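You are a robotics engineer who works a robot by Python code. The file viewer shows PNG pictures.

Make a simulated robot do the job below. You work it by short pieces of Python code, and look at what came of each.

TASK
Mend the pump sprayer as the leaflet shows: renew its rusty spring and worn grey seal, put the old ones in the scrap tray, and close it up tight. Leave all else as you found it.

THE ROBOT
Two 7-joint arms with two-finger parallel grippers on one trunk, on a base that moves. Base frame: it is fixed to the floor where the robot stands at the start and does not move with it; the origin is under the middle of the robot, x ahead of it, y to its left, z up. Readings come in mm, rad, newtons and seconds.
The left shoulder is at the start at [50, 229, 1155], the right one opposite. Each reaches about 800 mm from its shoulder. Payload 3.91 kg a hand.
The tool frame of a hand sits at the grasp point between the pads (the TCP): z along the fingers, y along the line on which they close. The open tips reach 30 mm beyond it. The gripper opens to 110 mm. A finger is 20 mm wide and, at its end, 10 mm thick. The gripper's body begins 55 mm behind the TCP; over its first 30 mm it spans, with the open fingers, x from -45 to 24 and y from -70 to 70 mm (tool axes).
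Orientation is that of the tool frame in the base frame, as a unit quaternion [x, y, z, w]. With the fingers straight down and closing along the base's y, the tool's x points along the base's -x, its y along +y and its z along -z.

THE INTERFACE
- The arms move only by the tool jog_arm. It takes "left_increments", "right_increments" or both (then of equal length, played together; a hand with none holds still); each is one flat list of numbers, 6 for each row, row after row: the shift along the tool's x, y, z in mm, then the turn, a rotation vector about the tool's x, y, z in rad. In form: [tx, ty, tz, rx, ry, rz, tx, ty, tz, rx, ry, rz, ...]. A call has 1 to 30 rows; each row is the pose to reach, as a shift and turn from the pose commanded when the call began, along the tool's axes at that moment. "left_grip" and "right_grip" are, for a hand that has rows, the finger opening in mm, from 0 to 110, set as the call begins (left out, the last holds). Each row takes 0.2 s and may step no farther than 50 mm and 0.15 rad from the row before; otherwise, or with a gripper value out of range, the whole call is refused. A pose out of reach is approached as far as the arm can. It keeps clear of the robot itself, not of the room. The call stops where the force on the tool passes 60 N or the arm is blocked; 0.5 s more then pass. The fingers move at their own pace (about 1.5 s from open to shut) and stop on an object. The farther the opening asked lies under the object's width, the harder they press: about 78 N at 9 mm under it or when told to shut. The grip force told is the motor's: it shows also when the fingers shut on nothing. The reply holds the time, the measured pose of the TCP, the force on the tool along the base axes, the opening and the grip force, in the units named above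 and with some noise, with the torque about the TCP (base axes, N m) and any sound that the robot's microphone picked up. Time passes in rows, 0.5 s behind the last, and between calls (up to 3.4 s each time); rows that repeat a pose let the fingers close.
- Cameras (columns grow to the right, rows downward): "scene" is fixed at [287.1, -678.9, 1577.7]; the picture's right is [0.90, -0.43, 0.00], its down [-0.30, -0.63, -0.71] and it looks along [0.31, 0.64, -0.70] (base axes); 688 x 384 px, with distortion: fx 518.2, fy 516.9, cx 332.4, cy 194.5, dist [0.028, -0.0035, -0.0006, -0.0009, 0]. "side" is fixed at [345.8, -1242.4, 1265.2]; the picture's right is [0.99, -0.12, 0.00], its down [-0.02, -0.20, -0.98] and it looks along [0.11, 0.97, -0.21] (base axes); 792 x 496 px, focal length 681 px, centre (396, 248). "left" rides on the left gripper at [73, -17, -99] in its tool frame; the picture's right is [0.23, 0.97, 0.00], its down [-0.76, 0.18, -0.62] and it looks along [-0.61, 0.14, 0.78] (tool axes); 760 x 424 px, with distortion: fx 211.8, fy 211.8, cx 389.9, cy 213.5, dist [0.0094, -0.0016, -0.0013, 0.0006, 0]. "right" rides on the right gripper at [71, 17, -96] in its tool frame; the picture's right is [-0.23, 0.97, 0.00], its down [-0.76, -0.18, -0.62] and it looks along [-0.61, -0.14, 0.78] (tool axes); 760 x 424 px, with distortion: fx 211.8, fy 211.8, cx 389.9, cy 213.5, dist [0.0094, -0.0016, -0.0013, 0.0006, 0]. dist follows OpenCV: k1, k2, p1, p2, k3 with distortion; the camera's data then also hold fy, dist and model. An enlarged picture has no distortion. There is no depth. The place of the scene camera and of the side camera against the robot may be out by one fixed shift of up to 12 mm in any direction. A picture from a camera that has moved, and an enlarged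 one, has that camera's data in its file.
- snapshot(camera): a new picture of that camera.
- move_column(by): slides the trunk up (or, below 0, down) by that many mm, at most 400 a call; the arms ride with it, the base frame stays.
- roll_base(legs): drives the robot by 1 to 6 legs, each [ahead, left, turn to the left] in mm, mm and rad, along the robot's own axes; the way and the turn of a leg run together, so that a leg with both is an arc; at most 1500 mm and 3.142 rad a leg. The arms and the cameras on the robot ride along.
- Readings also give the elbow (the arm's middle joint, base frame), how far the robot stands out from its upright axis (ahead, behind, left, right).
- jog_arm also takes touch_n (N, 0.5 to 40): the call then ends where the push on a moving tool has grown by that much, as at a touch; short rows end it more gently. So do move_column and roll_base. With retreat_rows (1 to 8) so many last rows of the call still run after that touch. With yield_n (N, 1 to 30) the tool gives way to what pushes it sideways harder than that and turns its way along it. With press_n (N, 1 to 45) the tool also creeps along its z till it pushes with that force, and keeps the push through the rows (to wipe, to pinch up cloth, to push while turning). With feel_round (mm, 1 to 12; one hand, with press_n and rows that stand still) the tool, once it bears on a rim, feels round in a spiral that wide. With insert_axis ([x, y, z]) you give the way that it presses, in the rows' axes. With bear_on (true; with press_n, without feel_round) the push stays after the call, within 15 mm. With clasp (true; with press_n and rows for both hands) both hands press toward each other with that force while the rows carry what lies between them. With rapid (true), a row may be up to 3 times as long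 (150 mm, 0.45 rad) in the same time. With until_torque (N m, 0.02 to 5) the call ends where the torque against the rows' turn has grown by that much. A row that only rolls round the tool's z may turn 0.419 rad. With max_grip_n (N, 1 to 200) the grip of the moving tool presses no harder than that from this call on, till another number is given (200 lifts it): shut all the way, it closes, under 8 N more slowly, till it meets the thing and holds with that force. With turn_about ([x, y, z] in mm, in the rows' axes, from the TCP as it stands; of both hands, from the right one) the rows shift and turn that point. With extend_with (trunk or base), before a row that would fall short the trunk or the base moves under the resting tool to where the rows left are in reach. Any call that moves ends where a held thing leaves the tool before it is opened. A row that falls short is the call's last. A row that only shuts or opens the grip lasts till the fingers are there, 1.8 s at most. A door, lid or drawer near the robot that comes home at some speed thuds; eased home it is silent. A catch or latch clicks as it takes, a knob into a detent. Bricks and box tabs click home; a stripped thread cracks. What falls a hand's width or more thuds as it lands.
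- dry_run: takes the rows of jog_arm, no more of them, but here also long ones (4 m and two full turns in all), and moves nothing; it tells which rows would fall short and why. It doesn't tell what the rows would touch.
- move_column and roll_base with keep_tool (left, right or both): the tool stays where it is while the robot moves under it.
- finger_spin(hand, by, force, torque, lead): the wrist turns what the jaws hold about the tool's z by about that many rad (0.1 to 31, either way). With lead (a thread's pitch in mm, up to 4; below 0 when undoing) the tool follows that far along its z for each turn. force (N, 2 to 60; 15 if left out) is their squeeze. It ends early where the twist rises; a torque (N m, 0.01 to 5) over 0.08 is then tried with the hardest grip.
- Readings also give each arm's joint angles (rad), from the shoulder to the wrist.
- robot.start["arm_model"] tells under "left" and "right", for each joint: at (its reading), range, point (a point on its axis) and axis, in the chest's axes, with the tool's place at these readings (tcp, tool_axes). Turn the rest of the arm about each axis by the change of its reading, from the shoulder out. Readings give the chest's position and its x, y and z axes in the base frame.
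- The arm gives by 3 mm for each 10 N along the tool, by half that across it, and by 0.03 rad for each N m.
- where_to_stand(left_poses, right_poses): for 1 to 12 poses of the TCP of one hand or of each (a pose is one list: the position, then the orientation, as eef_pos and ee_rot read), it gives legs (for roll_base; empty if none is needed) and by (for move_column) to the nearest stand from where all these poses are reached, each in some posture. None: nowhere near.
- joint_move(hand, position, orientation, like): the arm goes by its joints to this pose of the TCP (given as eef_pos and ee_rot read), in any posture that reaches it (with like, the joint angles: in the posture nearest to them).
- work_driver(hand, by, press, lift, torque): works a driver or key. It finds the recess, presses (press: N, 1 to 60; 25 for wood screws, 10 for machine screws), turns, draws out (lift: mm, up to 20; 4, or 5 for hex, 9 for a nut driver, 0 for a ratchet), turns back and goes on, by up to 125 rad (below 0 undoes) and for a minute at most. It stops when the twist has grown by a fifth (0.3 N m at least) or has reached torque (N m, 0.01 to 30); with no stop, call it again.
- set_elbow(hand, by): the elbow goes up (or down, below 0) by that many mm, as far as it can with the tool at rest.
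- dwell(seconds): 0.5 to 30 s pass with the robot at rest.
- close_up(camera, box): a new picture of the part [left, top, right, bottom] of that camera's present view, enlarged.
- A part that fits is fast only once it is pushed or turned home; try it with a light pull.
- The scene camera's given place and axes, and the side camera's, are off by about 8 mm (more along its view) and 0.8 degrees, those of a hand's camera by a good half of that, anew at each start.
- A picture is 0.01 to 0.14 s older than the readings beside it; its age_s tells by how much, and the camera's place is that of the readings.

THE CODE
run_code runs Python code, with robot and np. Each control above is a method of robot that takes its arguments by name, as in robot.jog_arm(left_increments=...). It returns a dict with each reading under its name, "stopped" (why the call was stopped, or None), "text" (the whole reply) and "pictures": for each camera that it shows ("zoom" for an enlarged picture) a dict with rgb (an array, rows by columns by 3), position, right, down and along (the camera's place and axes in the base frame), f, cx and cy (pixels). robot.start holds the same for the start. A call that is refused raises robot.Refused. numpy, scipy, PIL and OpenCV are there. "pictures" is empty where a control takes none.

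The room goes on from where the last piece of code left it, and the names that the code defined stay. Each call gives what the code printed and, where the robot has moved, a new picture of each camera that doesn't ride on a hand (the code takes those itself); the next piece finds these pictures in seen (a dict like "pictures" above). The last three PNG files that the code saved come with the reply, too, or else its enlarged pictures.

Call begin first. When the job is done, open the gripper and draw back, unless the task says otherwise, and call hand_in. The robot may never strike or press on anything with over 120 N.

Request:
begin()

```text
The code runs in /workdir/runs/start0.
t: 0.0
left_eef_pos: [353.1, -0.7, 1224.7]
left_ee_rot: [-0.001, 1.0, 0.0, 0.001]
left_force: [-0.2, -0.1, 0.4]
left_wrist_torque: [-0.01, 0.01, 0.01]
left_finger_gap: 110.2
left_gripper_force: 0.0
left_joint angles: [2.079, 0.222, -1.318, 1.567, -1.045, 1.901, -1.641]
left_elbow: [314.6, 280.8, 1308.0]
right_eef_pos: [336.6, -343.4, 1148.1]
right_ee_rot: [0.0, 1.0, 0.0, 0.0]
right_force: [1.2, -0.3, 0.0]
right_wrist_torque: [0.01, 0.01, -0.01]
right_finger_gap: 109.7
right_gripper_force: 0.1
right_joint angles: [-0.101, 2.042, 0.473, 2.021, -0.995, 1.656, -2.529]
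right_elbow: [83.1, -501.3, 1302.2]
trunk travel left (down, up): [-375.0, 128.0]
robot x, y, heading: [-0.1, -3.0, -0.001]
stands out: [398.0, 295.0, 340.0, 574.0]
chest position: [0.6, -1.2, 1154.9]
chest axes: [[1.0, 0.0, 0.0], [0.0, 1.0, 0.0], [0.0, 0.0, 1.0]]
at 0 s; pictures: scene, side
```

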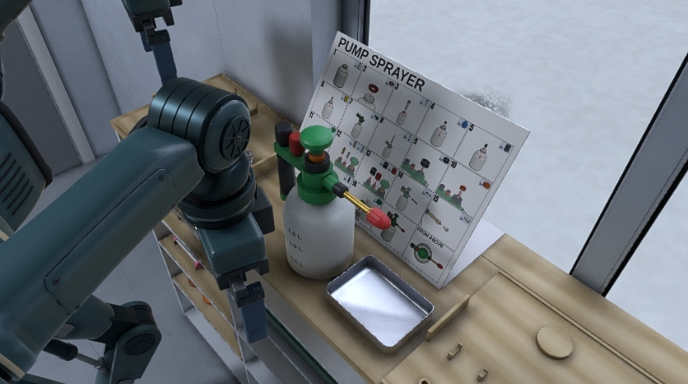

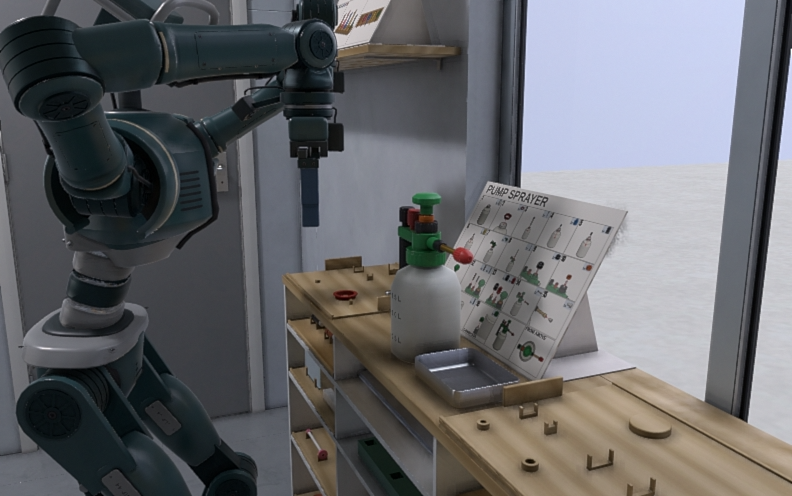

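```python
from PIL import Image
import numpy as np
def save(p,name):
    Image.fromarray(np.asarray(p['rgb']).astype('uint8')).save(name)
r=robot.close_up(camera='scene',box=[290,20,540,300])
print(r['pictures'].keys())
save(r['pictures']['zoom'],'a.png'); print(r['pictures']['zoom']['rgb'].shape)
r=robot.snapshot(camera='left'); save(r['pictures']['left'],'l.png')
r=robot.snapshot(camera='right'); save(r['pictures']['right'],'r.png')
print({k:v for k,v in r['pictures']['right'].items() if k!='rgb'})
print(robot.start.keys()); print(robot.start['arm_model'])
```

```text
dict_keys(['zoom'])
(382, 688, 3)
{'position': array([ 265.8, -327.1, 1244.5]), 'right': array([ 2.278e-01,  9.737e-01, -1.000e-04]), 'down': array([ 0.7613, -0.1781,  0.6234]), 'along': array([ 0.607 , -0.1422, -0.7819]), 'f': 211.8, 'cx': 389.9, 'cy': 213.5, 'fy': 211.8, 'dist': array([ 0.0094, -0.0016, -0.0013,  0.0006,  0.    ]), 'model': 'radial', 'age_s': 0.026}
dict_keys(['stopped', 'text', 't', 'left_eef_pos', 'left_ee_rot', 'left_force', 'left_wrist_torque', 'left_finger_gap', 'left_gripper_force', 'left_joint angles', 'left_elbow', 'right_eef_pos', 'right_ee_rot', 'right_force', 'right_wrist_torque', 'right_finger_gap', 'right_gripper_force', 'right_joint angles', 'right_elbow', 'trunk travel left (down, up)', 'robot x, y, heading', 'stands out', 'chest position', 'chest axes', 'pictures', 'arm_model'])
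{'left': {'at': [2.07939, 0.22253, -1.31703, 1.56748, -1.04615, 1.90101, -1.64113], 'range': [[-1.15192, 2.96706], [-0.40143, 2.56563], [-2.56563, 2.56563], [0.03491, 2.51327], [-2.86234, 2.86234], [-2.00713, 2.00713], [-3.00197, 3.00197]], 'point': [[50.0, 164.6, 0.0], [50.0, 229.0, 0.0], [129.2, 249.5, 44.2], [315.4, 278.5, 153.7], [338.9, 192.4, 194.4], [352.6, 0.0, 260.6], [352.6, 0.0, 205.6]], 'axis': [[0.0, -1.0, 0.0], [-0.487, 0.0, 0.8734], [-0.8519, -0.2207, -0.475], [0.5197, -0.2448, -0.8185], [-0.0672, 0.9434, -0.3249], [0.9975, 0.0711, 0.0001], [-0.0001, 0.0006, 1.0]], 'slides': [False, False, False, False, False, False, False], 'tcp': [352.6, -0.1, 70.6], 'tool_axes': [[-1.0, -0.0009, -0.0001], [-0.0009, 1.0, -0.0006], [0.0001, -0.0006, -1.0]]}, 'right': {'at': [-0.1014, 2.04291, 0.47246, 2.02022, -0.99397, 1.65632, -2.52828], 'range': [[-1.15192, 2.96706], [-0.40143, 2.56563], [-2.56563, 2.56563], [0.03491, 2.51327], [-2.86234, 2.86234], [-2.00713, 2.00713], [-3.00197, 3.00197]], 'point': [[50.0, -164.6, 0.0], [50.0, -229.0, 0.0], [54.3, -311.8, 42.1], [82.8, -501.0, 146.5], [169.9, -460.2, 165.6], [336.1, -343.2, 183.0], [336.2, -343.2, 128.0]], 'axis': [[0.0, -1.0, 0.0], [-0.9949, 0.0, 0.1013], [0.0461, -0.8906, 0.4524], [-0.3724, 0.4049, 0.8351], [0.8148, 0.5734, 0.0854], [-0.5755, 0.8178, -0.0002], [0.0001, -0.0002, -1.0]], 'slides': [False, False, False, False, False, False, False], 'tcp': [336.2, -343.2, -7.0], 'tool_axes': [[-1.0, 0.0001, -0.0001], [0.0001, 1.0, -0.0002], [0.0001, -0.0002, -1.0]]}}
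at 0 s; pictures: a.png, l.png, r.png
```

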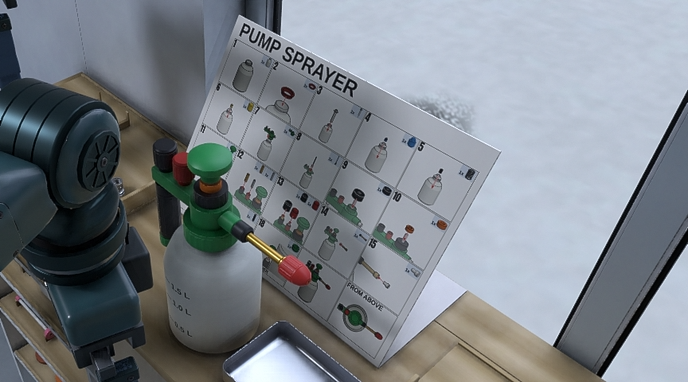

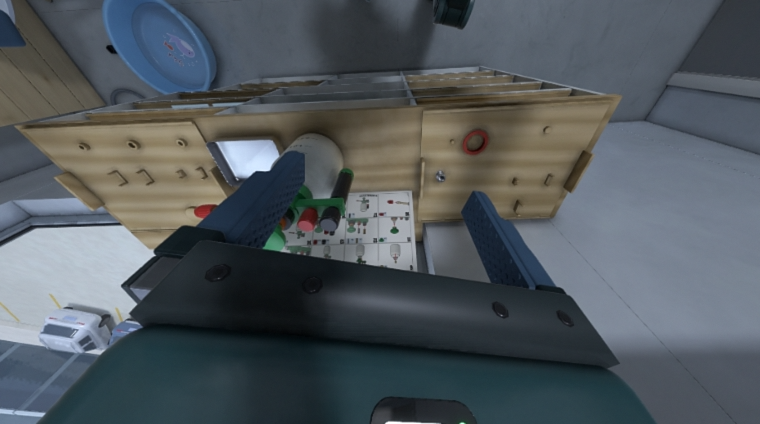

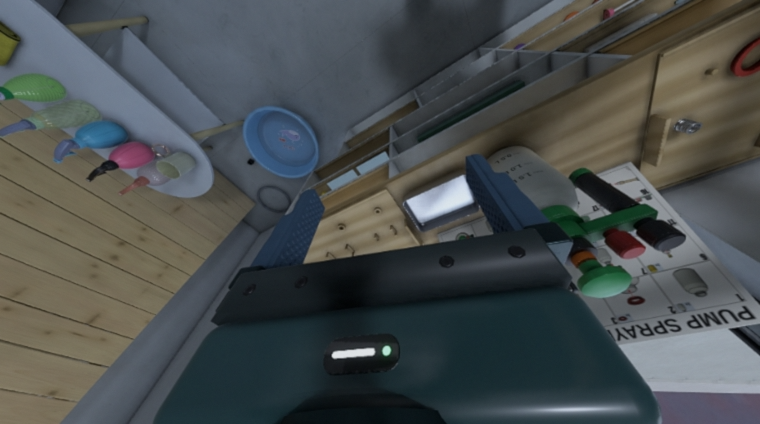

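```python
def zoom(cam,box,name=None):
    r=robot.close_up(camera=cam,box=box)
    p=r['pictures']['zoom']
    if name: save(p,name)
    return p
zoom('scene',[315,40,430,130],'a.png')
zoom('scene',[405,85,530,190],'b.png')
zoom('scene',[370,165,500,295],'c.png')
```

```text
at 0 s; pictures: a.png, b.png, c.png
```

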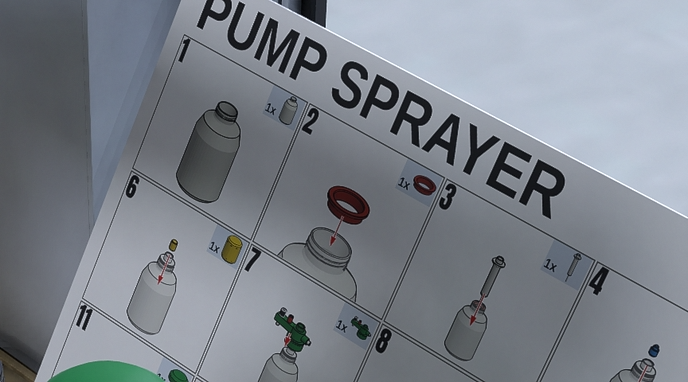

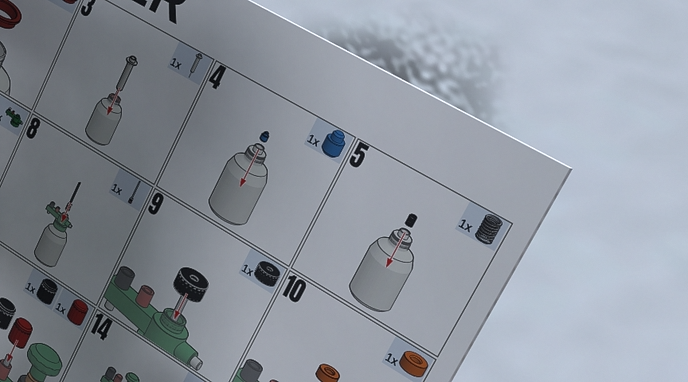

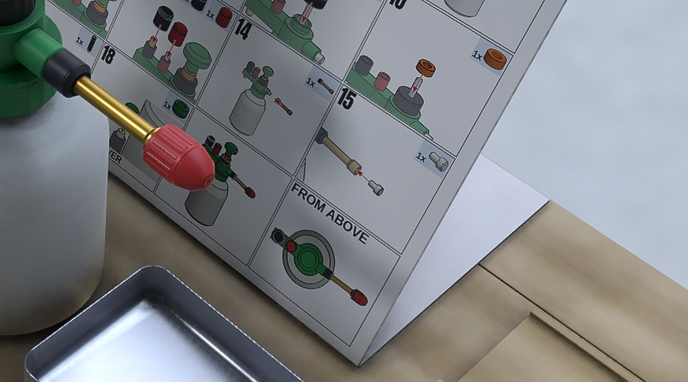

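```python
zoom('side',[450,195,560,300],'a.png')
zoom('side',[440,265,560,370],'b.png')
zoom('side',[375,180,495,290],'c.png')
```

```text
at 0 s; pictures: a.png, b.png, c.png
```

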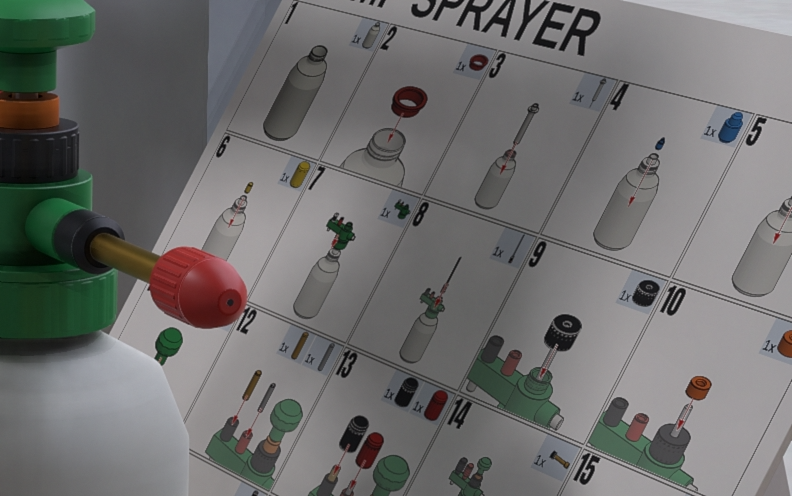

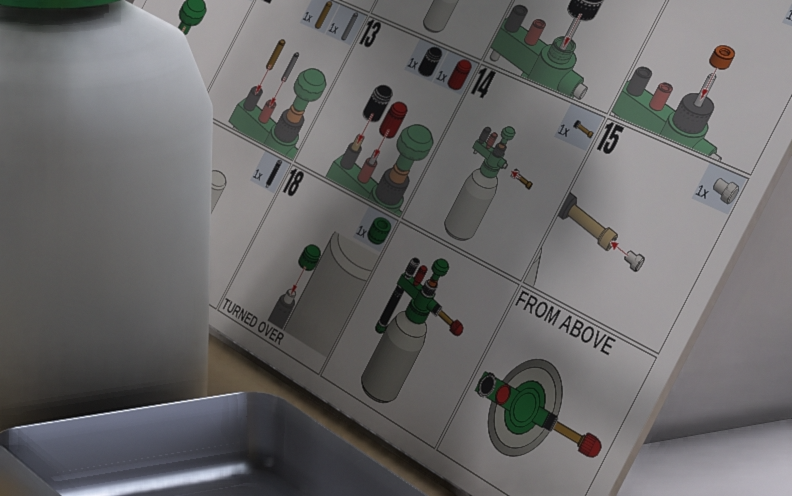

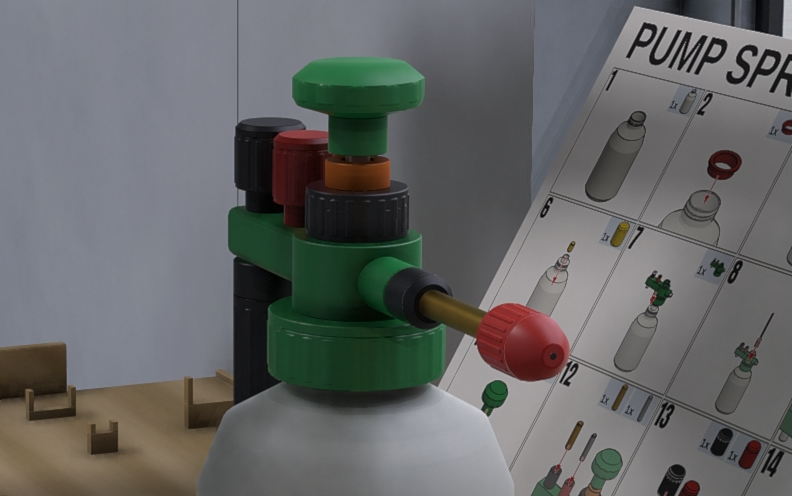

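```python
zoom('scene',[315,95,400,175],'a.png')
zoom('scene',[345,145,430,225],'b.png')
zoom('left',[410,100,610,230],'c.png')
```

```text
at 0 s; pictures: a.png, b.png, c.png
```

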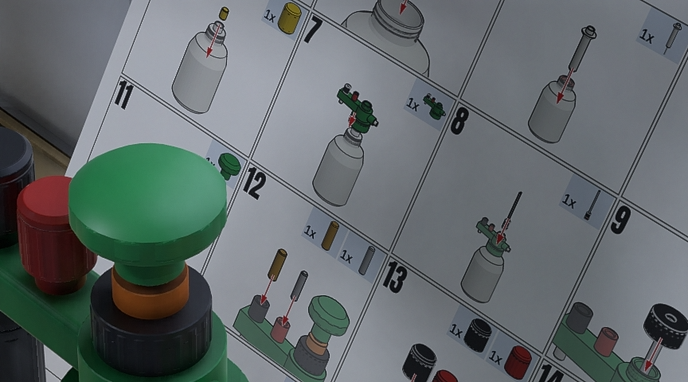

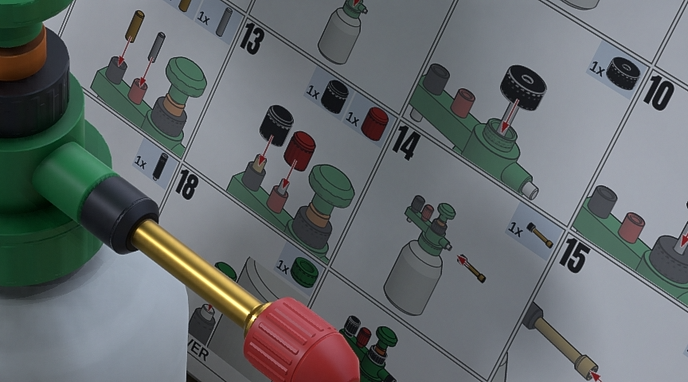

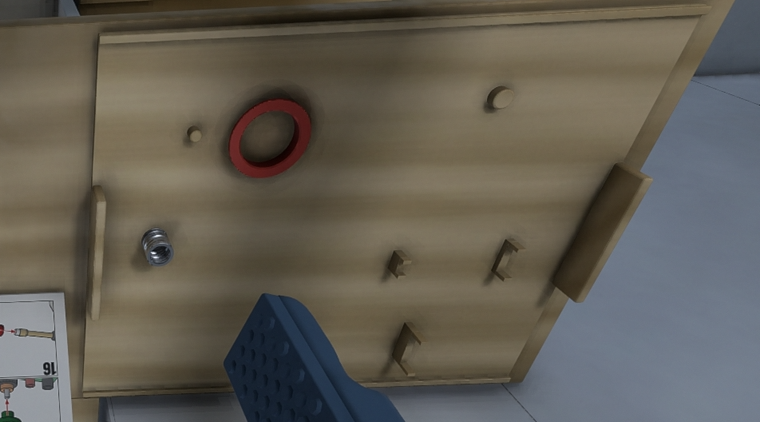

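```python
import time, cv2
from scipy.spatial.transform import Rotation as Rot
def ray(p,u,v):
    f=p['f']; fy=p.get('fy',f)
    if 'dist' in p and p['dist'] is not None and np.any(np.asarray(p['dist'])!=0):
        K=np.array([[f,0,p['cx']],[0,fy,p['cy']],[0,0,1.]])
        x,y=cv2.undistortPoints(np.array([[[u,v]]],float),K,np.asarray(p['dist'],float))[0,0]
    else:
        x=(u-p['cx'])/f; y=(v-p['cy'])/fy
    d=x*np.asarray(p['right'])+y*np.asarray(p['down'])+np.asarray(p['along'])
    return np.asarray(p['position'],float), d/np.linalg.norm(d)
def proj(p,X):
    X=np.atleast_2d(np.asarray(X,float))-np.asarray(p['position'])
    M=np.array([p['right'],p['down'],p['along']])
    c=X@M.T
    f=p['f']; fy=p.get('fy',f)
    K=np.array([[f,0,p['cx']],[0,fy,p['cy']],[0,0,1.]])
    d=np.asarray(p.get('dist',np.zeros(5)),float) if p.get('dist') is not None else np.zeros(5)
    return cv2.projectPoints(c,np.zeros(3),np.zeros(3),K,d)[0][:,0,:]
def tri(obs):
    A=np.zeros((3,3));b=np.zeros(3);rs=[]
    for p,u,v in obs:
        o,d=ray(p,u,v);P=np.eye(3)-np.outer(d,d);A+=P;b+=P@o;rs.append((o,P))
    X=np.linalg.solve(A,b)
    return X.round(1),[round(float(np.linalg.norm(P@(X-o))),1) for o,P in rs]
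def onz(p,u,v,z):
    o,d=ray(p,u,v); return (o+d*(z-o[2])/d[2]).round(1)
S0=robot.start['pictures']['scene']; D0=robot.start['pictures']['side']
L0=robot.snapshot(camera='left')['pictures']['left']; R0=robot.snapshot(camera='right')['pictures']['right']
print('knob',tri([(S0,317,135),(D0,426,196)]))
print('nozzle',tri([(S0,387,223),(D0,469,258)]))
print('pad',tri([(S0,555,338),(D0,650,420)]))
print('ring',tri([(L0,475,141),(D0,345,294)]))
print('leaflet tl',tri([(S0,337,31),(D0,489,181)]),'tr',tri([(S0,530,131),(D0,627,209)]))
print('spring',tri([(L0,441,178),(R0,688,127)]))
```

```text
knob (array([ 523.5, -135.3, 1116.8]), [1.3, 1.3])
nozzle (array([ 567.9, -270.2, 1040.9]), [0.8, 0.8])
pad (array([ 777.2, -449.8,  855.9]), [0.0, 0.0])
ring (array([400.3, 204. , 857.9]), [1.3, 1.3])
leaflet tl (array([ 700.9,  156.5, 1105.7]), [5.1, 5.1]) tr (array([ 818. , -250.3, 1106.5]), [2.1, 2.1])
spring (array([508.3, 171.3, 842.6]), [1.3, 1.3])
at 0 s; pictures: none, as the robot has not moved
```

```python
ST={'r':robot.start}
def upd(r):
    if r is not None and 'left_eef_pos' in r: ST['r']=r
    return r
def pose(h):
    r=ST['r']; return np.array(r[h+'_eef_pos'],float), Rot.from_quat(r[h+'_ee_rot'])
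def brief(r,hs=('left','right')):
    for h in hs:
        print(h,'pos',np.round(r[h+'_eef_pos'],1),'q',np.round(r[h+'_ee_rot'],3),'F',r[h+'_force'],'T',r[h+'_wrist_torque'],'gap',r[h+'_finger_gap'],'gf',r[h+'_gripper_force'])
    if r.get('stopped'): print('STOPPED',r['stopped'])
    for k in r:
        if 'sound' in k or 'heard' in k: print(k,r[k])
def zoomr(cam,box,name,rot=False):
    p=zoom(cam,box); a=np.asarray(p['rgb']).astype('uint8')
    if rot: a=a[::-1,::-1]
    Image.fromarray(a).save(name); return p
zoomr('left',[325,185,425,245],'a.png',True)
zoomr('left',[280,215,430,280],'b.png',True)
r=robot.dwell(seconds=0.5); print(r['text']); print(r.keys())
```

```text
t: 0.5
left_eef_pos: [353.1, -0.7, 1224.8]
left_ee_rot: [0.0, 1.0, 0.0, 0.001]
left_force: [-0.1, 0.4, 0.5]
left_mean force: [-0.01, 0.37, -0.26]
left_wrist_torque: [0.01, 0.0, -0.02]
left_finger_gap: 110.2
left_gripper_force: 0.0
left_joint angles: [2.079, 0.223, -1.318, 1.567, -1.045, 1.901, -1.641]
left_elbow: [314.6, 280.8, 1308.0]
right_eef_pos: [336.6, -343.4, 1148.1]
right_ee_rot: [0.0, 1.0, 0.0, 0.0]
right_force: [-0.1, -0.5, -0.3]
right_mean force: [-0.24, 0.0, 0.26]
right_wrist_torque: [-0.04, 0.03, -0.01]
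right_finger_gap: 109.7
right_gripper_force: 0.1
right_joint angles: [-0.101, 2.044, 0.473, 2.019, -0.995, 1.656, -2.529]
right_elbow: [83.1, -501.3, 1302.2]
trunk travel left (down, up): [-375.0, 128.0]
robot x, y, heading: [-0.1, -3.0, -0.001]
stands out: [398.0, 295.0, 340.0, 574.0]
chest position: [0.6, -1.2, 1154.9]
chest axes: [[1.0, 0.0, 0.0], [0.0, 1.0, 0.0], [0.0, 0.0, 1.0]]
dict_keys(['stopped', 'text', 't', 'left_eef_pos', 'left_ee_rot', 'left_force', 'left_mean force', 'left_wrist_torque', 'left_finger_gap', 'left_gripper_force', 'left_joint angles', 'left_elbow', 'right_eef_pos', 'right_ee_rot', 'right_force', 'right_mean force', 'right_wrist_torque', 'right_finger_gap', 'right_gripper_force', 'right_joint angles', 'right_elbow', 'trunk travel left (down, up)', 'robot x, y, heading', 'stands out', 'chest position', 'chest axes', 'pictures'])
at 1 s; pictures: scene, side, a.png, b.png
```

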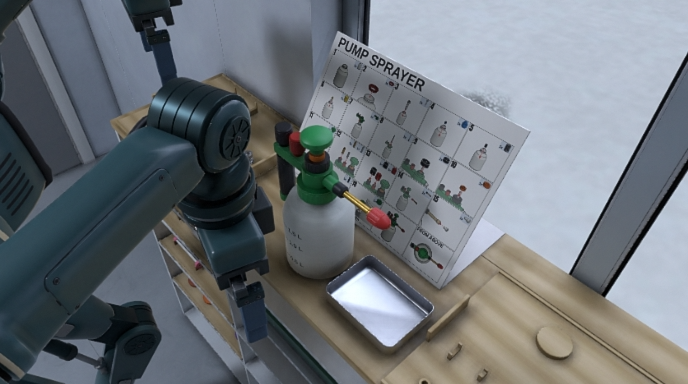

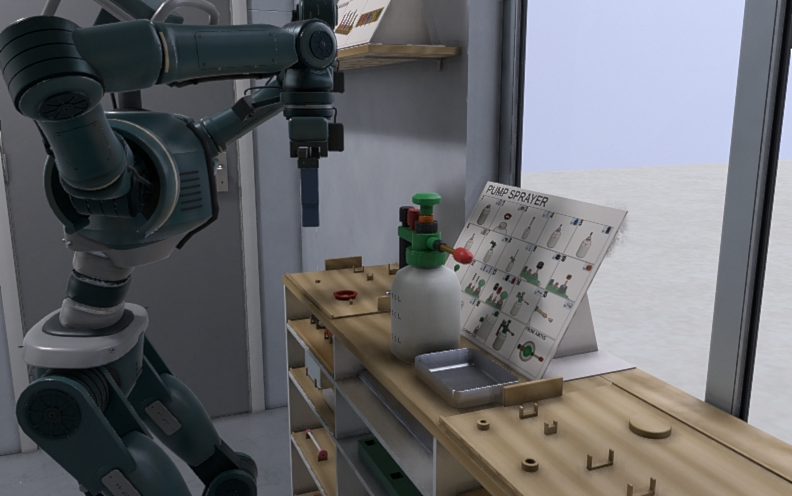

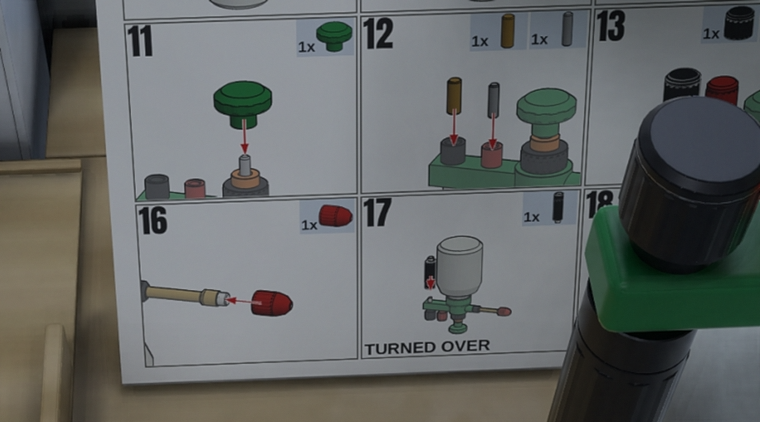

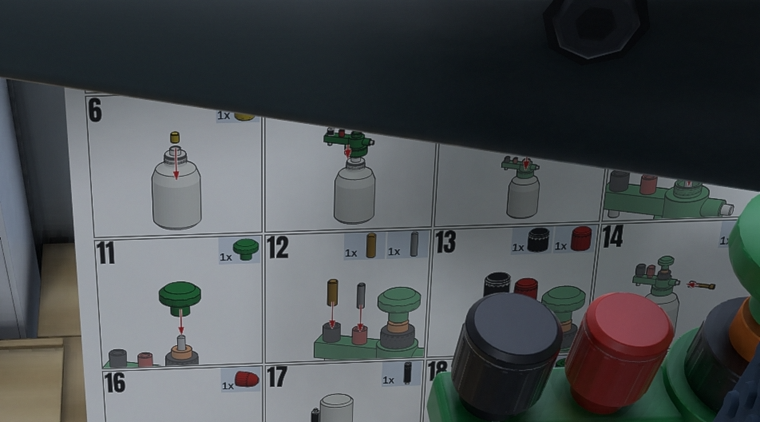

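```python
def ori(z,y):
    z=np.array(z,float);z/=np.linalg.norm(z);y=np.array(y,float);y-=z*(y@z);y/=np.linalg.norm(y)
    return Rot.from_matrix(np.column_stack([np.cross(y,z),y,z]))
DOWN=ori([0,0,-1],[0,1,0])
def Rz(deg): return Rot.from_euler('z',deg,degrees=True)
def Ry(deg): return Rot.from_euler('y',deg,degrees=True)
def Rx(deg): return Rot.from_euler('x',deg,degrees=True)
def rel(p0,R0,p,R): return list(R0.inv().apply(np.asarray(p,float)-p0))+list((R0.inv()*R).as_rotvec())
def interp(p0,R0,p1,R1,step=30,ast=0.12,nmin=1):
    p1=np.asarray(p1,float); rv=(R0.inv()*R1).as_rotvec()
    n=max(nmin,int(np.ceil(np.linalg.norm(p1-p0)/step)),int(np.ceil(np.linalg.norm(rv)/ast)))
    return [(p0+(p1-p0)*k/n, R0*Rot.from_rotvec(rv*k/n)) for k in range(1,n+1)]
def jog(h,rows,grip=None,**kw):
    a={h+'_increments':[float(x) for x in np.ravel(rows)]}
    if grip is not None: a[h+'_grip']=float(grip)
    return upd(robot.jog_arm(**a,**kw))
def go(h,p=None,R=None,grip=None,step=30,ast=0.12,hold=1,quiet=False,**kw):
    p0,R0=pose(h)
    p=p0 if p is None else np.asarray(p,float); R=R0 if R is None else R
    while True:
        p0,R0=pose(h)
        w=interp(p0,R0,p,R,step,ast); last=len(w)+hold<=30
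        w=w+[w[-1]]*hold if last else w[:min(len(w)-1,28)]
        r=jog(h,[rel(p0,R0,*x) for x in w],grip,**kw)
        if last or r['stopped']: break
    pe,Re=pose(h)
    if not quiet:
        print(h,'at',pe.round(1),'err',(pe-p).round(1),'ang',round(float((Re.inv()*R).magnitude()),3),'F',r[h+'_force'],'gap',r[h+'_finger_gap'],'gf',r[h+'_gripper_force'],'STOP '+str(r['stopped']) if r['stopped'] else '')
        snd(r)
    return r
KNOWN=set(ST['r'].keys())|{'left_mean force','right_mean force','stopped','text','pictures','arm_model'}
def snd(r):
    for k in r:
        if k not in KNOWN: print('  >>',k,r[k])
def dry(h,p,R):
    p0,R0=pose(h); w=interp(p0,R0,p,R,60,0.25)
    r=robot.dry_run(**{h+'_increments':[float(x) for x in np.ravel([rel(p0,R0,*x) for x in w])]})
    return r['text']
def snap(cam,name=None,rot=True):
    r=upd(robot.snapshot(camera=cam)); p=r['pictures'][cam]
    if cam in('left','right'):
        p['tcp']=pose(cam)
    if name:
        a=np.asarray(p['rgb']).astype('uint8')
        Image.fromarray(a[::-1,::-1] if rot else a).save(name)
    return p
upd(r)
Rl=Ry(-35)*DOWN
print(Rl.apply([0,0,1]))
print(dry('left',[500,60,1180],Rl))
```

```text
[ 0.57357644  0.         -0.81915204]
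every row is in reach
at 1 s; pictures: scene, side
```

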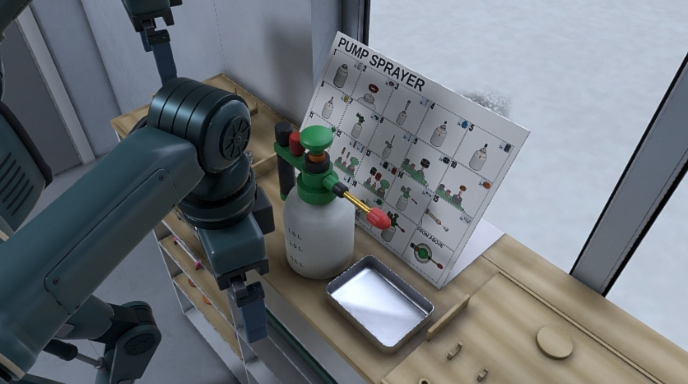

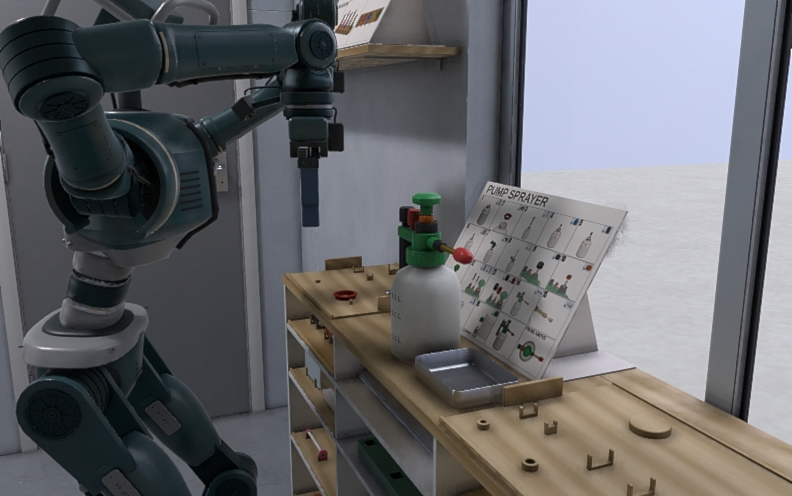

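```python
go('left',[500,60,1180],Rl)
L1=snap('left','l.png')
```

```text
left at [ 498.9   59.7 1180.4] err [-1.1 -0.3  0.4] ang 0.004 F [-0.1, -0.1, 0.1] gap 110.2 gf 0.0 
  >> left joints allow a turn about the tool's z of [1.047, -4.887]
at 2 s; pictures: scene, side, l.png
```

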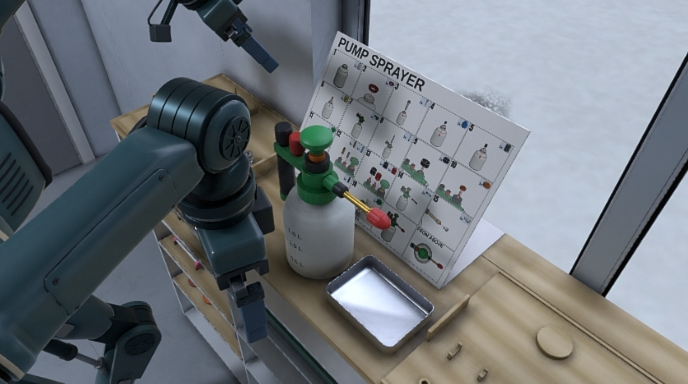

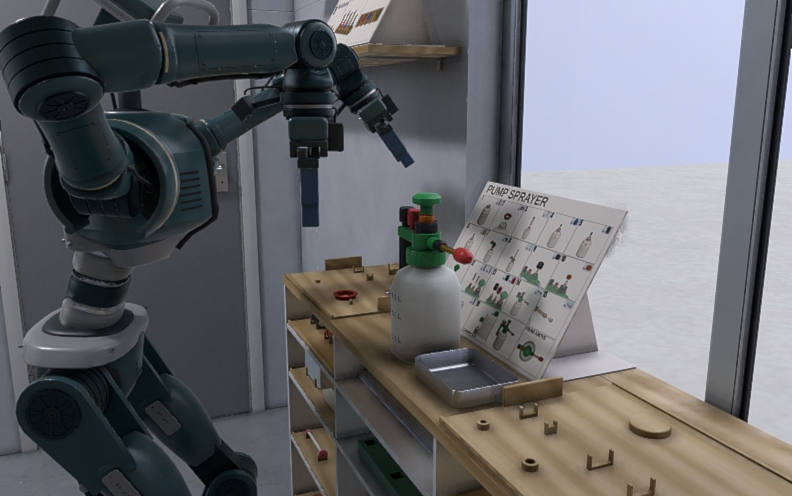

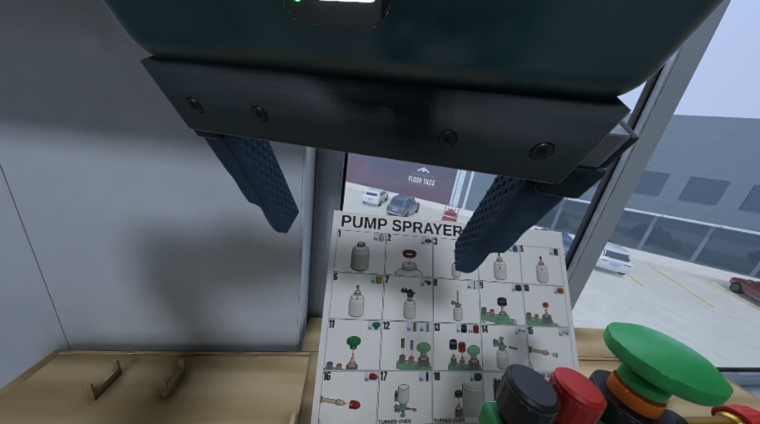

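```python
def rotcam(p):
    q=dict(p); a=np.asarray(p['rgb']); H,W=a.shape[:2]
    q['rgb']=a[::-1,::-1].copy(); q['right']=-np.asarray(p['right']); q['down']=-np.asarray(p['down'])
    q['cx']=W-1-p['cx']; q['cy']=H-1-p['cy']
    if p.get('dist') is not None:
        d=np.array(p['dist'],float); d[2:4]*=-1; q['dist']=d
    return q
def snap(cam,name=None,rot=None):
    r=upd(robot.snapshot(camera=cam)); p=r['pictures'][cam]
    hand=cam in('left','right')
    if rot is None: rot=hand
    if rot: p=rotcam(p)
    p['cam']=cam;p['rot']=rot
    if hand: p['tcp']=pose(cam)
    if name: save(p,name)
    return p
def zm(cam,box,name=None,rot=None):
    hand=cam in('left','right')
    if rot is None: rot=hand
    if rot: box=[760-box[2],424-box[3],760-box[0],424-box[1]]
    r=upd(robot.close_up(camera=cam,box=[float(x) for x in box])); p=r['pictures']['zoom']
    if rot: p=rotcam(p)
    p['cam']=cam;p['rot']=rot
    if hand: p['tcp']=pose(cam)
    if name: save(p,name)
    return p
go('left',[600,10,1190],Ry(-30)*DOWN)
L1=snap('left','l.png')
```

```text
left at [ 597.6   14.6 1189.7] err [-2.4  4.6 -0.3] ang 0.004 F [0.7, 0.3, 0.3] gap 110.2 gf 0.0 
  >> left joints allow a turn about the tool's z of [0.698, -5.236]
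at 4 s; pictures: scene, side, l.png
```

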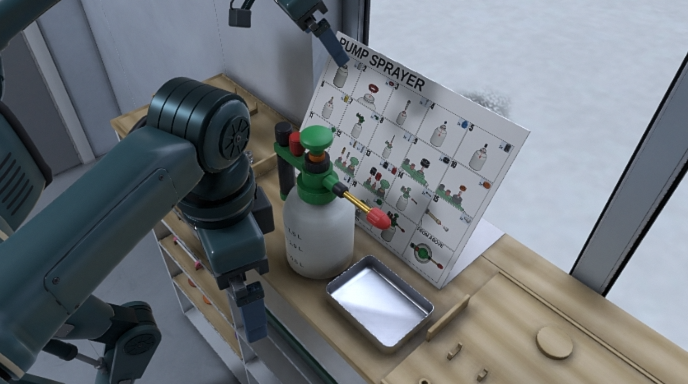

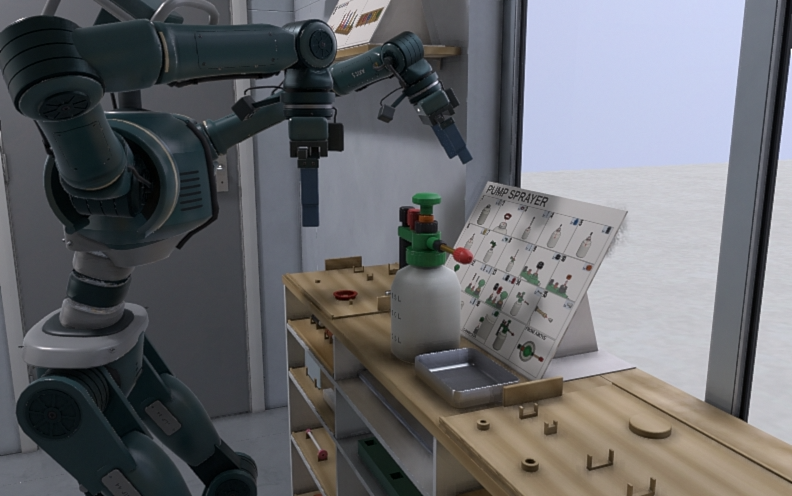

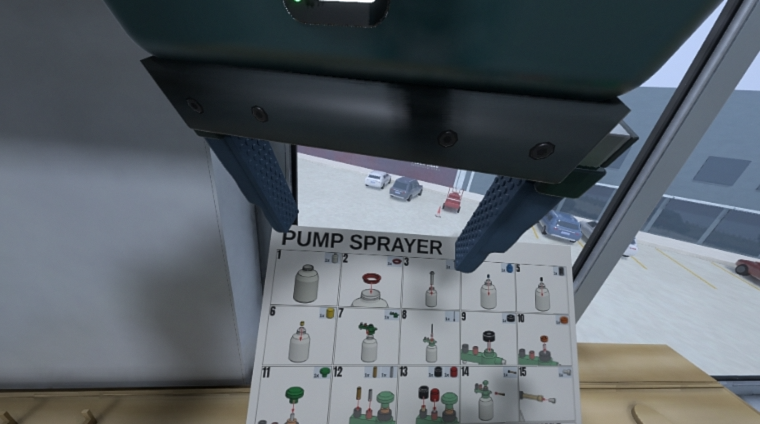

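```python
zm('left',[338,250,462,315],'a.png')
zm('left',[455,255,575,320],'b.png')
zm('left',[265,303,400,368],'c.png')
```

```text
at 4 s; pictures: a.png, b.png, c.png
```

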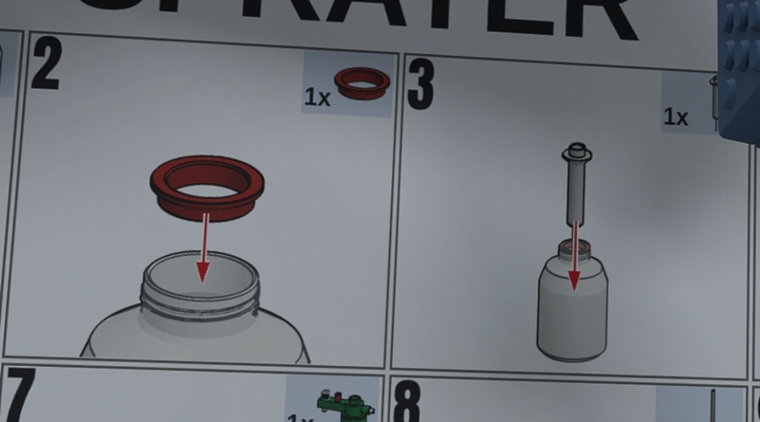

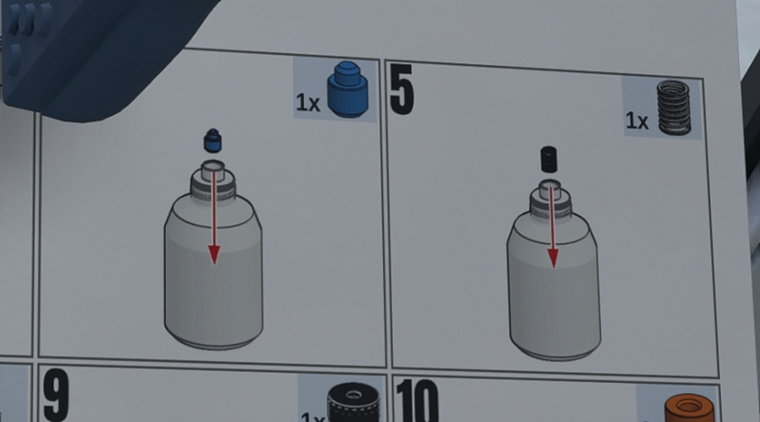

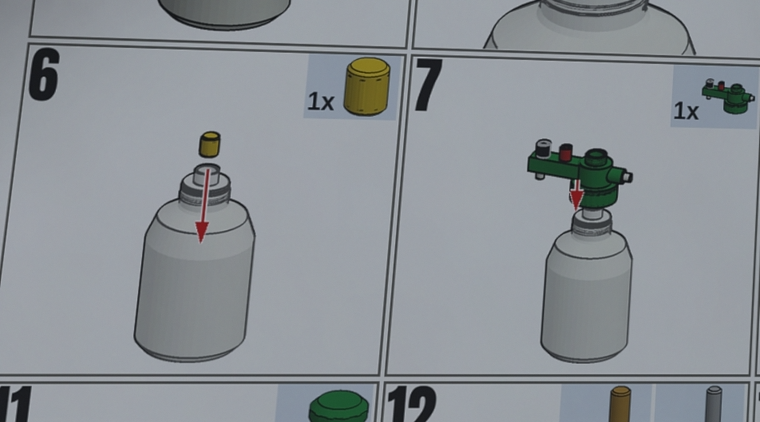

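```python
zm('left',[345,305,465,368],'a.png')
zm('left',[455,308,575,370],'b.png')
zm('left',[400,258,480,310],'c.png')
```

```text
at 4 s; pictures: a.png, b.png, c.png
```

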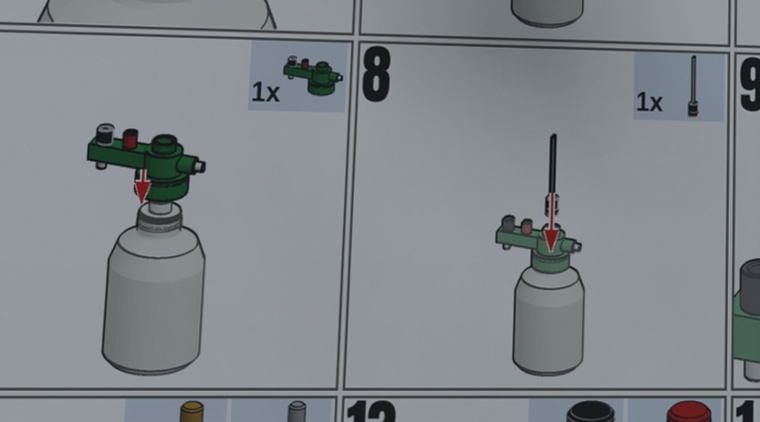

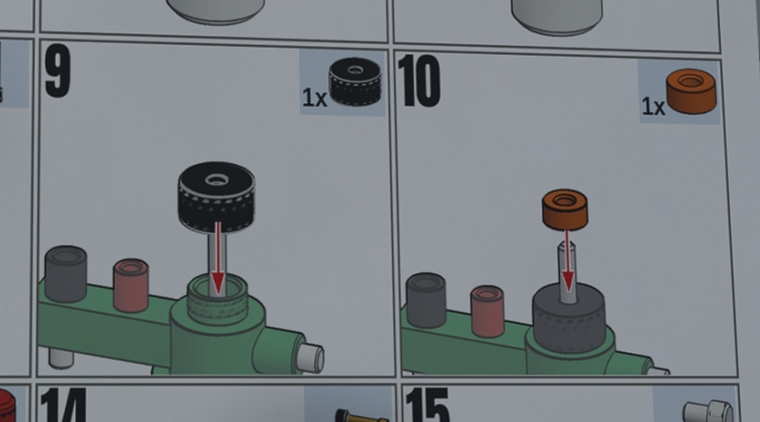

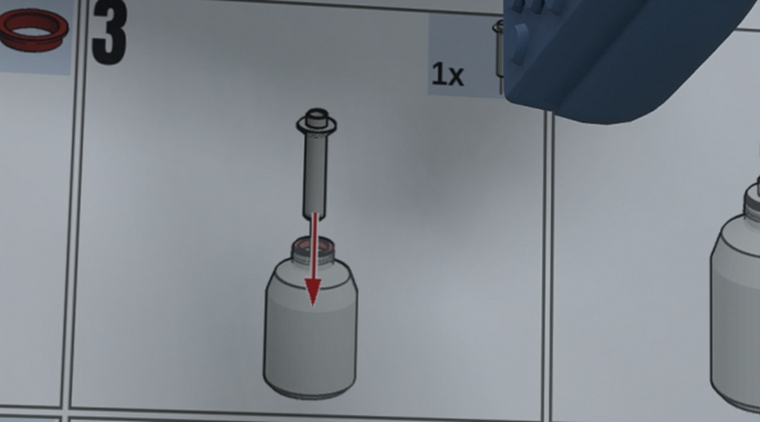

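```python
CAL={'left':[],'right':[]}
LEAF=np.array([[701,156,1106],[818,-250,1106],[715,-275,845],[600,130,845]],float)
def calshot(h):
    robot.dwell(seconds=0.5)
    p=snap(h,rot=False)
    uv=proj(p,LEAF)
    x0,y0=np.maximum(uv.min(0),0); x1,y1=np.minimum(uv.max(0),[759,423])
    z=zm(h,[x0,y0,x1,y1],rot=False)
    z['full']=p
    CAL[h].append(z); return z
calshot('left')
for p,R in [([560,100,1200],Rz(-20)*Ry(-25)*DOWN),([480,180,1150],Rz(-45)*Ry(-25)*DOWN),([450,150,1060],Rz(-25)*Ry(-45)*DOWN),([450,120,1180],Rx(-20)*Ry(-20)*DOWN),([520,60,1220],Rz(15)*Rx(-25)*Ry(-15)*DOWN),([500,20,1220],Rx(20)*Ry(-30)*DOWN),([620,60,1220],Rz(-30)*Ry(-5)*DOWN)]:
    t=dry('left',p,R)
    if 'every row' not in t: print(p,t); continue
    go('left',p,R,hold=2); calshot('left')
def sheet(ps,name,cols=3,sc=0.5):
    ims=[cv2.resize(np.asarray(p['rgb']).astype('uint8'),(int(760*sc),int(424*sc)),interpolation=cv2.INTER_AREA) for p in ps]
    while len(ims)%cols: ims.append(ims[0]*0)
    Image.fromarray(np.vstack([np.hstack(ims[i:i+cols]) for i in range(0,len(ims),cols)])).save(name)
sheet(CAL['left'],'a.png')
print({k:v for k,v in CAL['left'][-1].items() if k not in('rgb','full')})
```

```text
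left at [ 570.3   48.9 1171.3] err [ 10.3 -51.1 -28.7] ang 0.105 F [0.1, 0.0, -0.8] gap 110.2 gf 0.1 STOP stopped in row 4 (left hand): the arm was blocked (forearm on something outside); the commanded pose is now the measured one
  >> left joints allow a turn about the tool's z of [0.524, -5.236]
  >> the left forearm leant on something, up to 63 N 
  >> hardest press of base, trunk or arm so far 55 N
  >> stops so far 1
  >> stopped in row 4 (left hand) the arm was blocked (forearm on something outside); the commanded pose is now the measured one
left at [ 477.6  180.7 1151.5] err [-2.4  0.7  1.5] ang 0.006 F [0.4, 0.2, -1.2] gap 110.2 gf 0.2 
  >> left joints allow a turn about the tool's z of [0.0, -6.283]
  >> the left wrist leant on something, up to 18 N 
  >> hardest press of base, trunk or arm so far 55 N
  >> stops so far 1
left at [ 450.   147.  1058.6] err [ 0.  -3.  -1.4] ang 0.007 F [-0.9, 0.9, -0.3] gap 110.2 gf 0.1 
  >> left joints allow a turn about the tool's z of [0.873, -5.934]
  >> hardest press of base, trunk or arm so far 55 N
  >> stops so far 1
left at [ 452.   119.6 1179. ] err [ 2.  -0.4 -1. ] ang 0.007 F [-0.1, -0.8, -0.1] gap 110.2 gf 0.2 
  >> left joints allow a turn about the tool's z of [1.047, -5.411]
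  >> hardest press of base, trunk or arm so far 55 N
  >> stops so far 1
left at [ 474.3   79.8 1197. ] err [-45.7  19.8 -23. ] ang 0.126 F [1.2, 1.5, -0.2] gap 110.2 gf 0.0 STOP stopped in row 4 (left hand): the arm was blocked; the commanded pose is now the measured one
  >> left joints allow a turn about the tool's z of [1.222, -4.887]
  >> the left wrist leant on something, up to 32 N 
  >> hardest press of base, trunk or arm so far 55 N
  >> stops so far 2
  >> stopped in row 4 (left hand) the arm was blocked; the commanded pose is now the measured one
left at [ 497.5   20.8 1224.3] err [-2.5  0.8  4.3] ang 0.006 F [-1.1, 0.4, 0.0] gap 110.2 gf 0.0 
  >> left joints allow a turn about the tool's z of [0.873, -5.061]
  >> hardest press of base, trunk or arm so far 55 N
  >> stops so far 2
[620, 60, 1220] left hand would fall short: row 3 (row 3: joint 7 at its end (1 is at the shoulder); short by 24.0 mm and 0.122 rad; the last pose is in reach with the trunk moved by 100.0 mm; with extend_with the robot looks for a place from which the rows are in reach)
{'position': array([ 383.9,  -13.2, 1263.8]), 'right': array([-0.1979,  0.9538,  0.2262]), 'down': array([ 0.343 , -0.1487,  0.9275]), 'along': array([ 0.9183,  0.2611, -0.2977]), 'f': 409.5, 'cx': 580.0, 'cy': 381.0, 'age_s': 0.045, 'cam': 'left', 'rot': False, 'tcp': (array([ 497.5,   20.8, 1224.3]), Rotation.from_matrix(array([[-0.86390016, -0.00326912,  0.50365248],
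                            [ 0.17062878,  0.93894776,  0.29876903],
                            [-0.47388008,  0.34404422, -0.81059931]])))}
at 18 s; hardest press of base, trunk or arm so far: 55 N; pictures: scene, side, a.png
```

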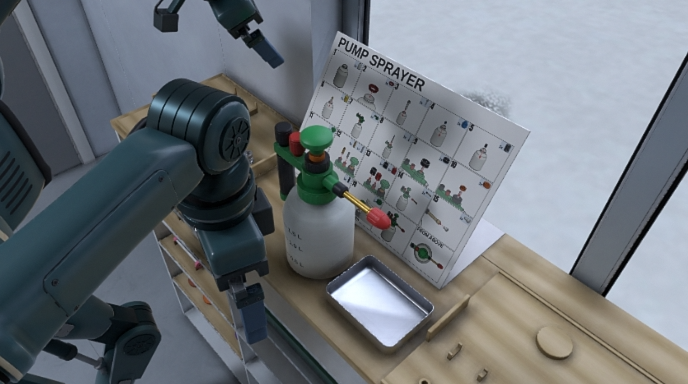

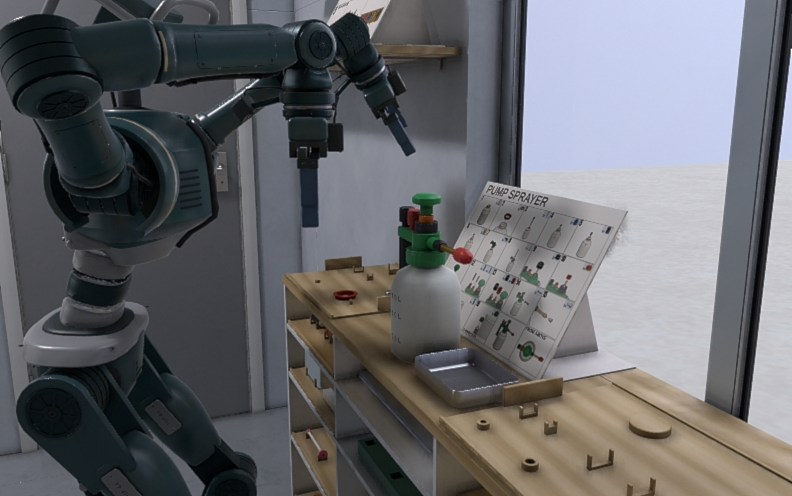

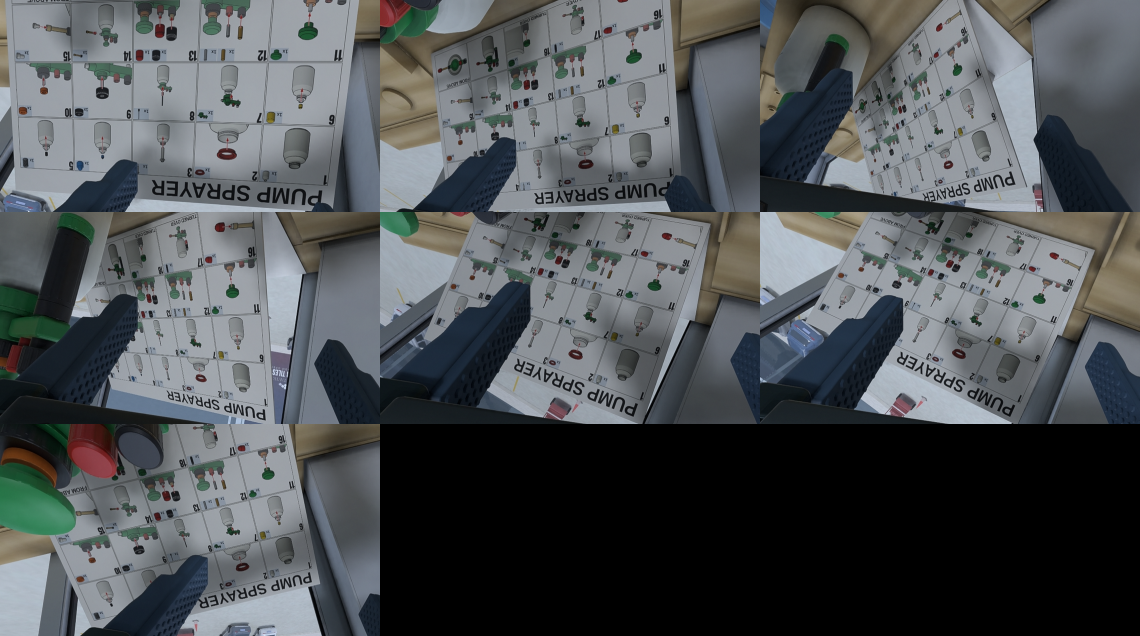

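```python
class Halt(Exception): pass
def snd(r):
    for k in r:
        if k not in KNOWN and 'joints allow' not in k and 'so far' not in k: print('  >>',k,r[k])
_go=go
def go(h,p=None,R=None,grip=None,ok=False,**kw):
    r=_go(h,p,R,grip,**kw)
    if any('leant' in k for k in r) or (r['stopped'] and not ok): raise Halt(str(r['stopped']))
    return r
print(ST['r']['left_elbow'],ST['r']['left_joint angles'],ST['r']['chest position'])
zm('side',[280,0,500,140],'a.png')
sheet([rotcam(c['full']) for c in CAL['left']]+[rotcam(R0)],'b.png',cols=2,sc=0.8)
```

```text
[301.7, 242.4, 1337.7] [2.199, 0.117, -1.667, 1.4, -1.574, 1.789, -2.051] [0.5, 0.7, 1158.1]
at 18 s; hardest press of base, trunk or arm so far: 55 N; pictures: a.png, b.png
```

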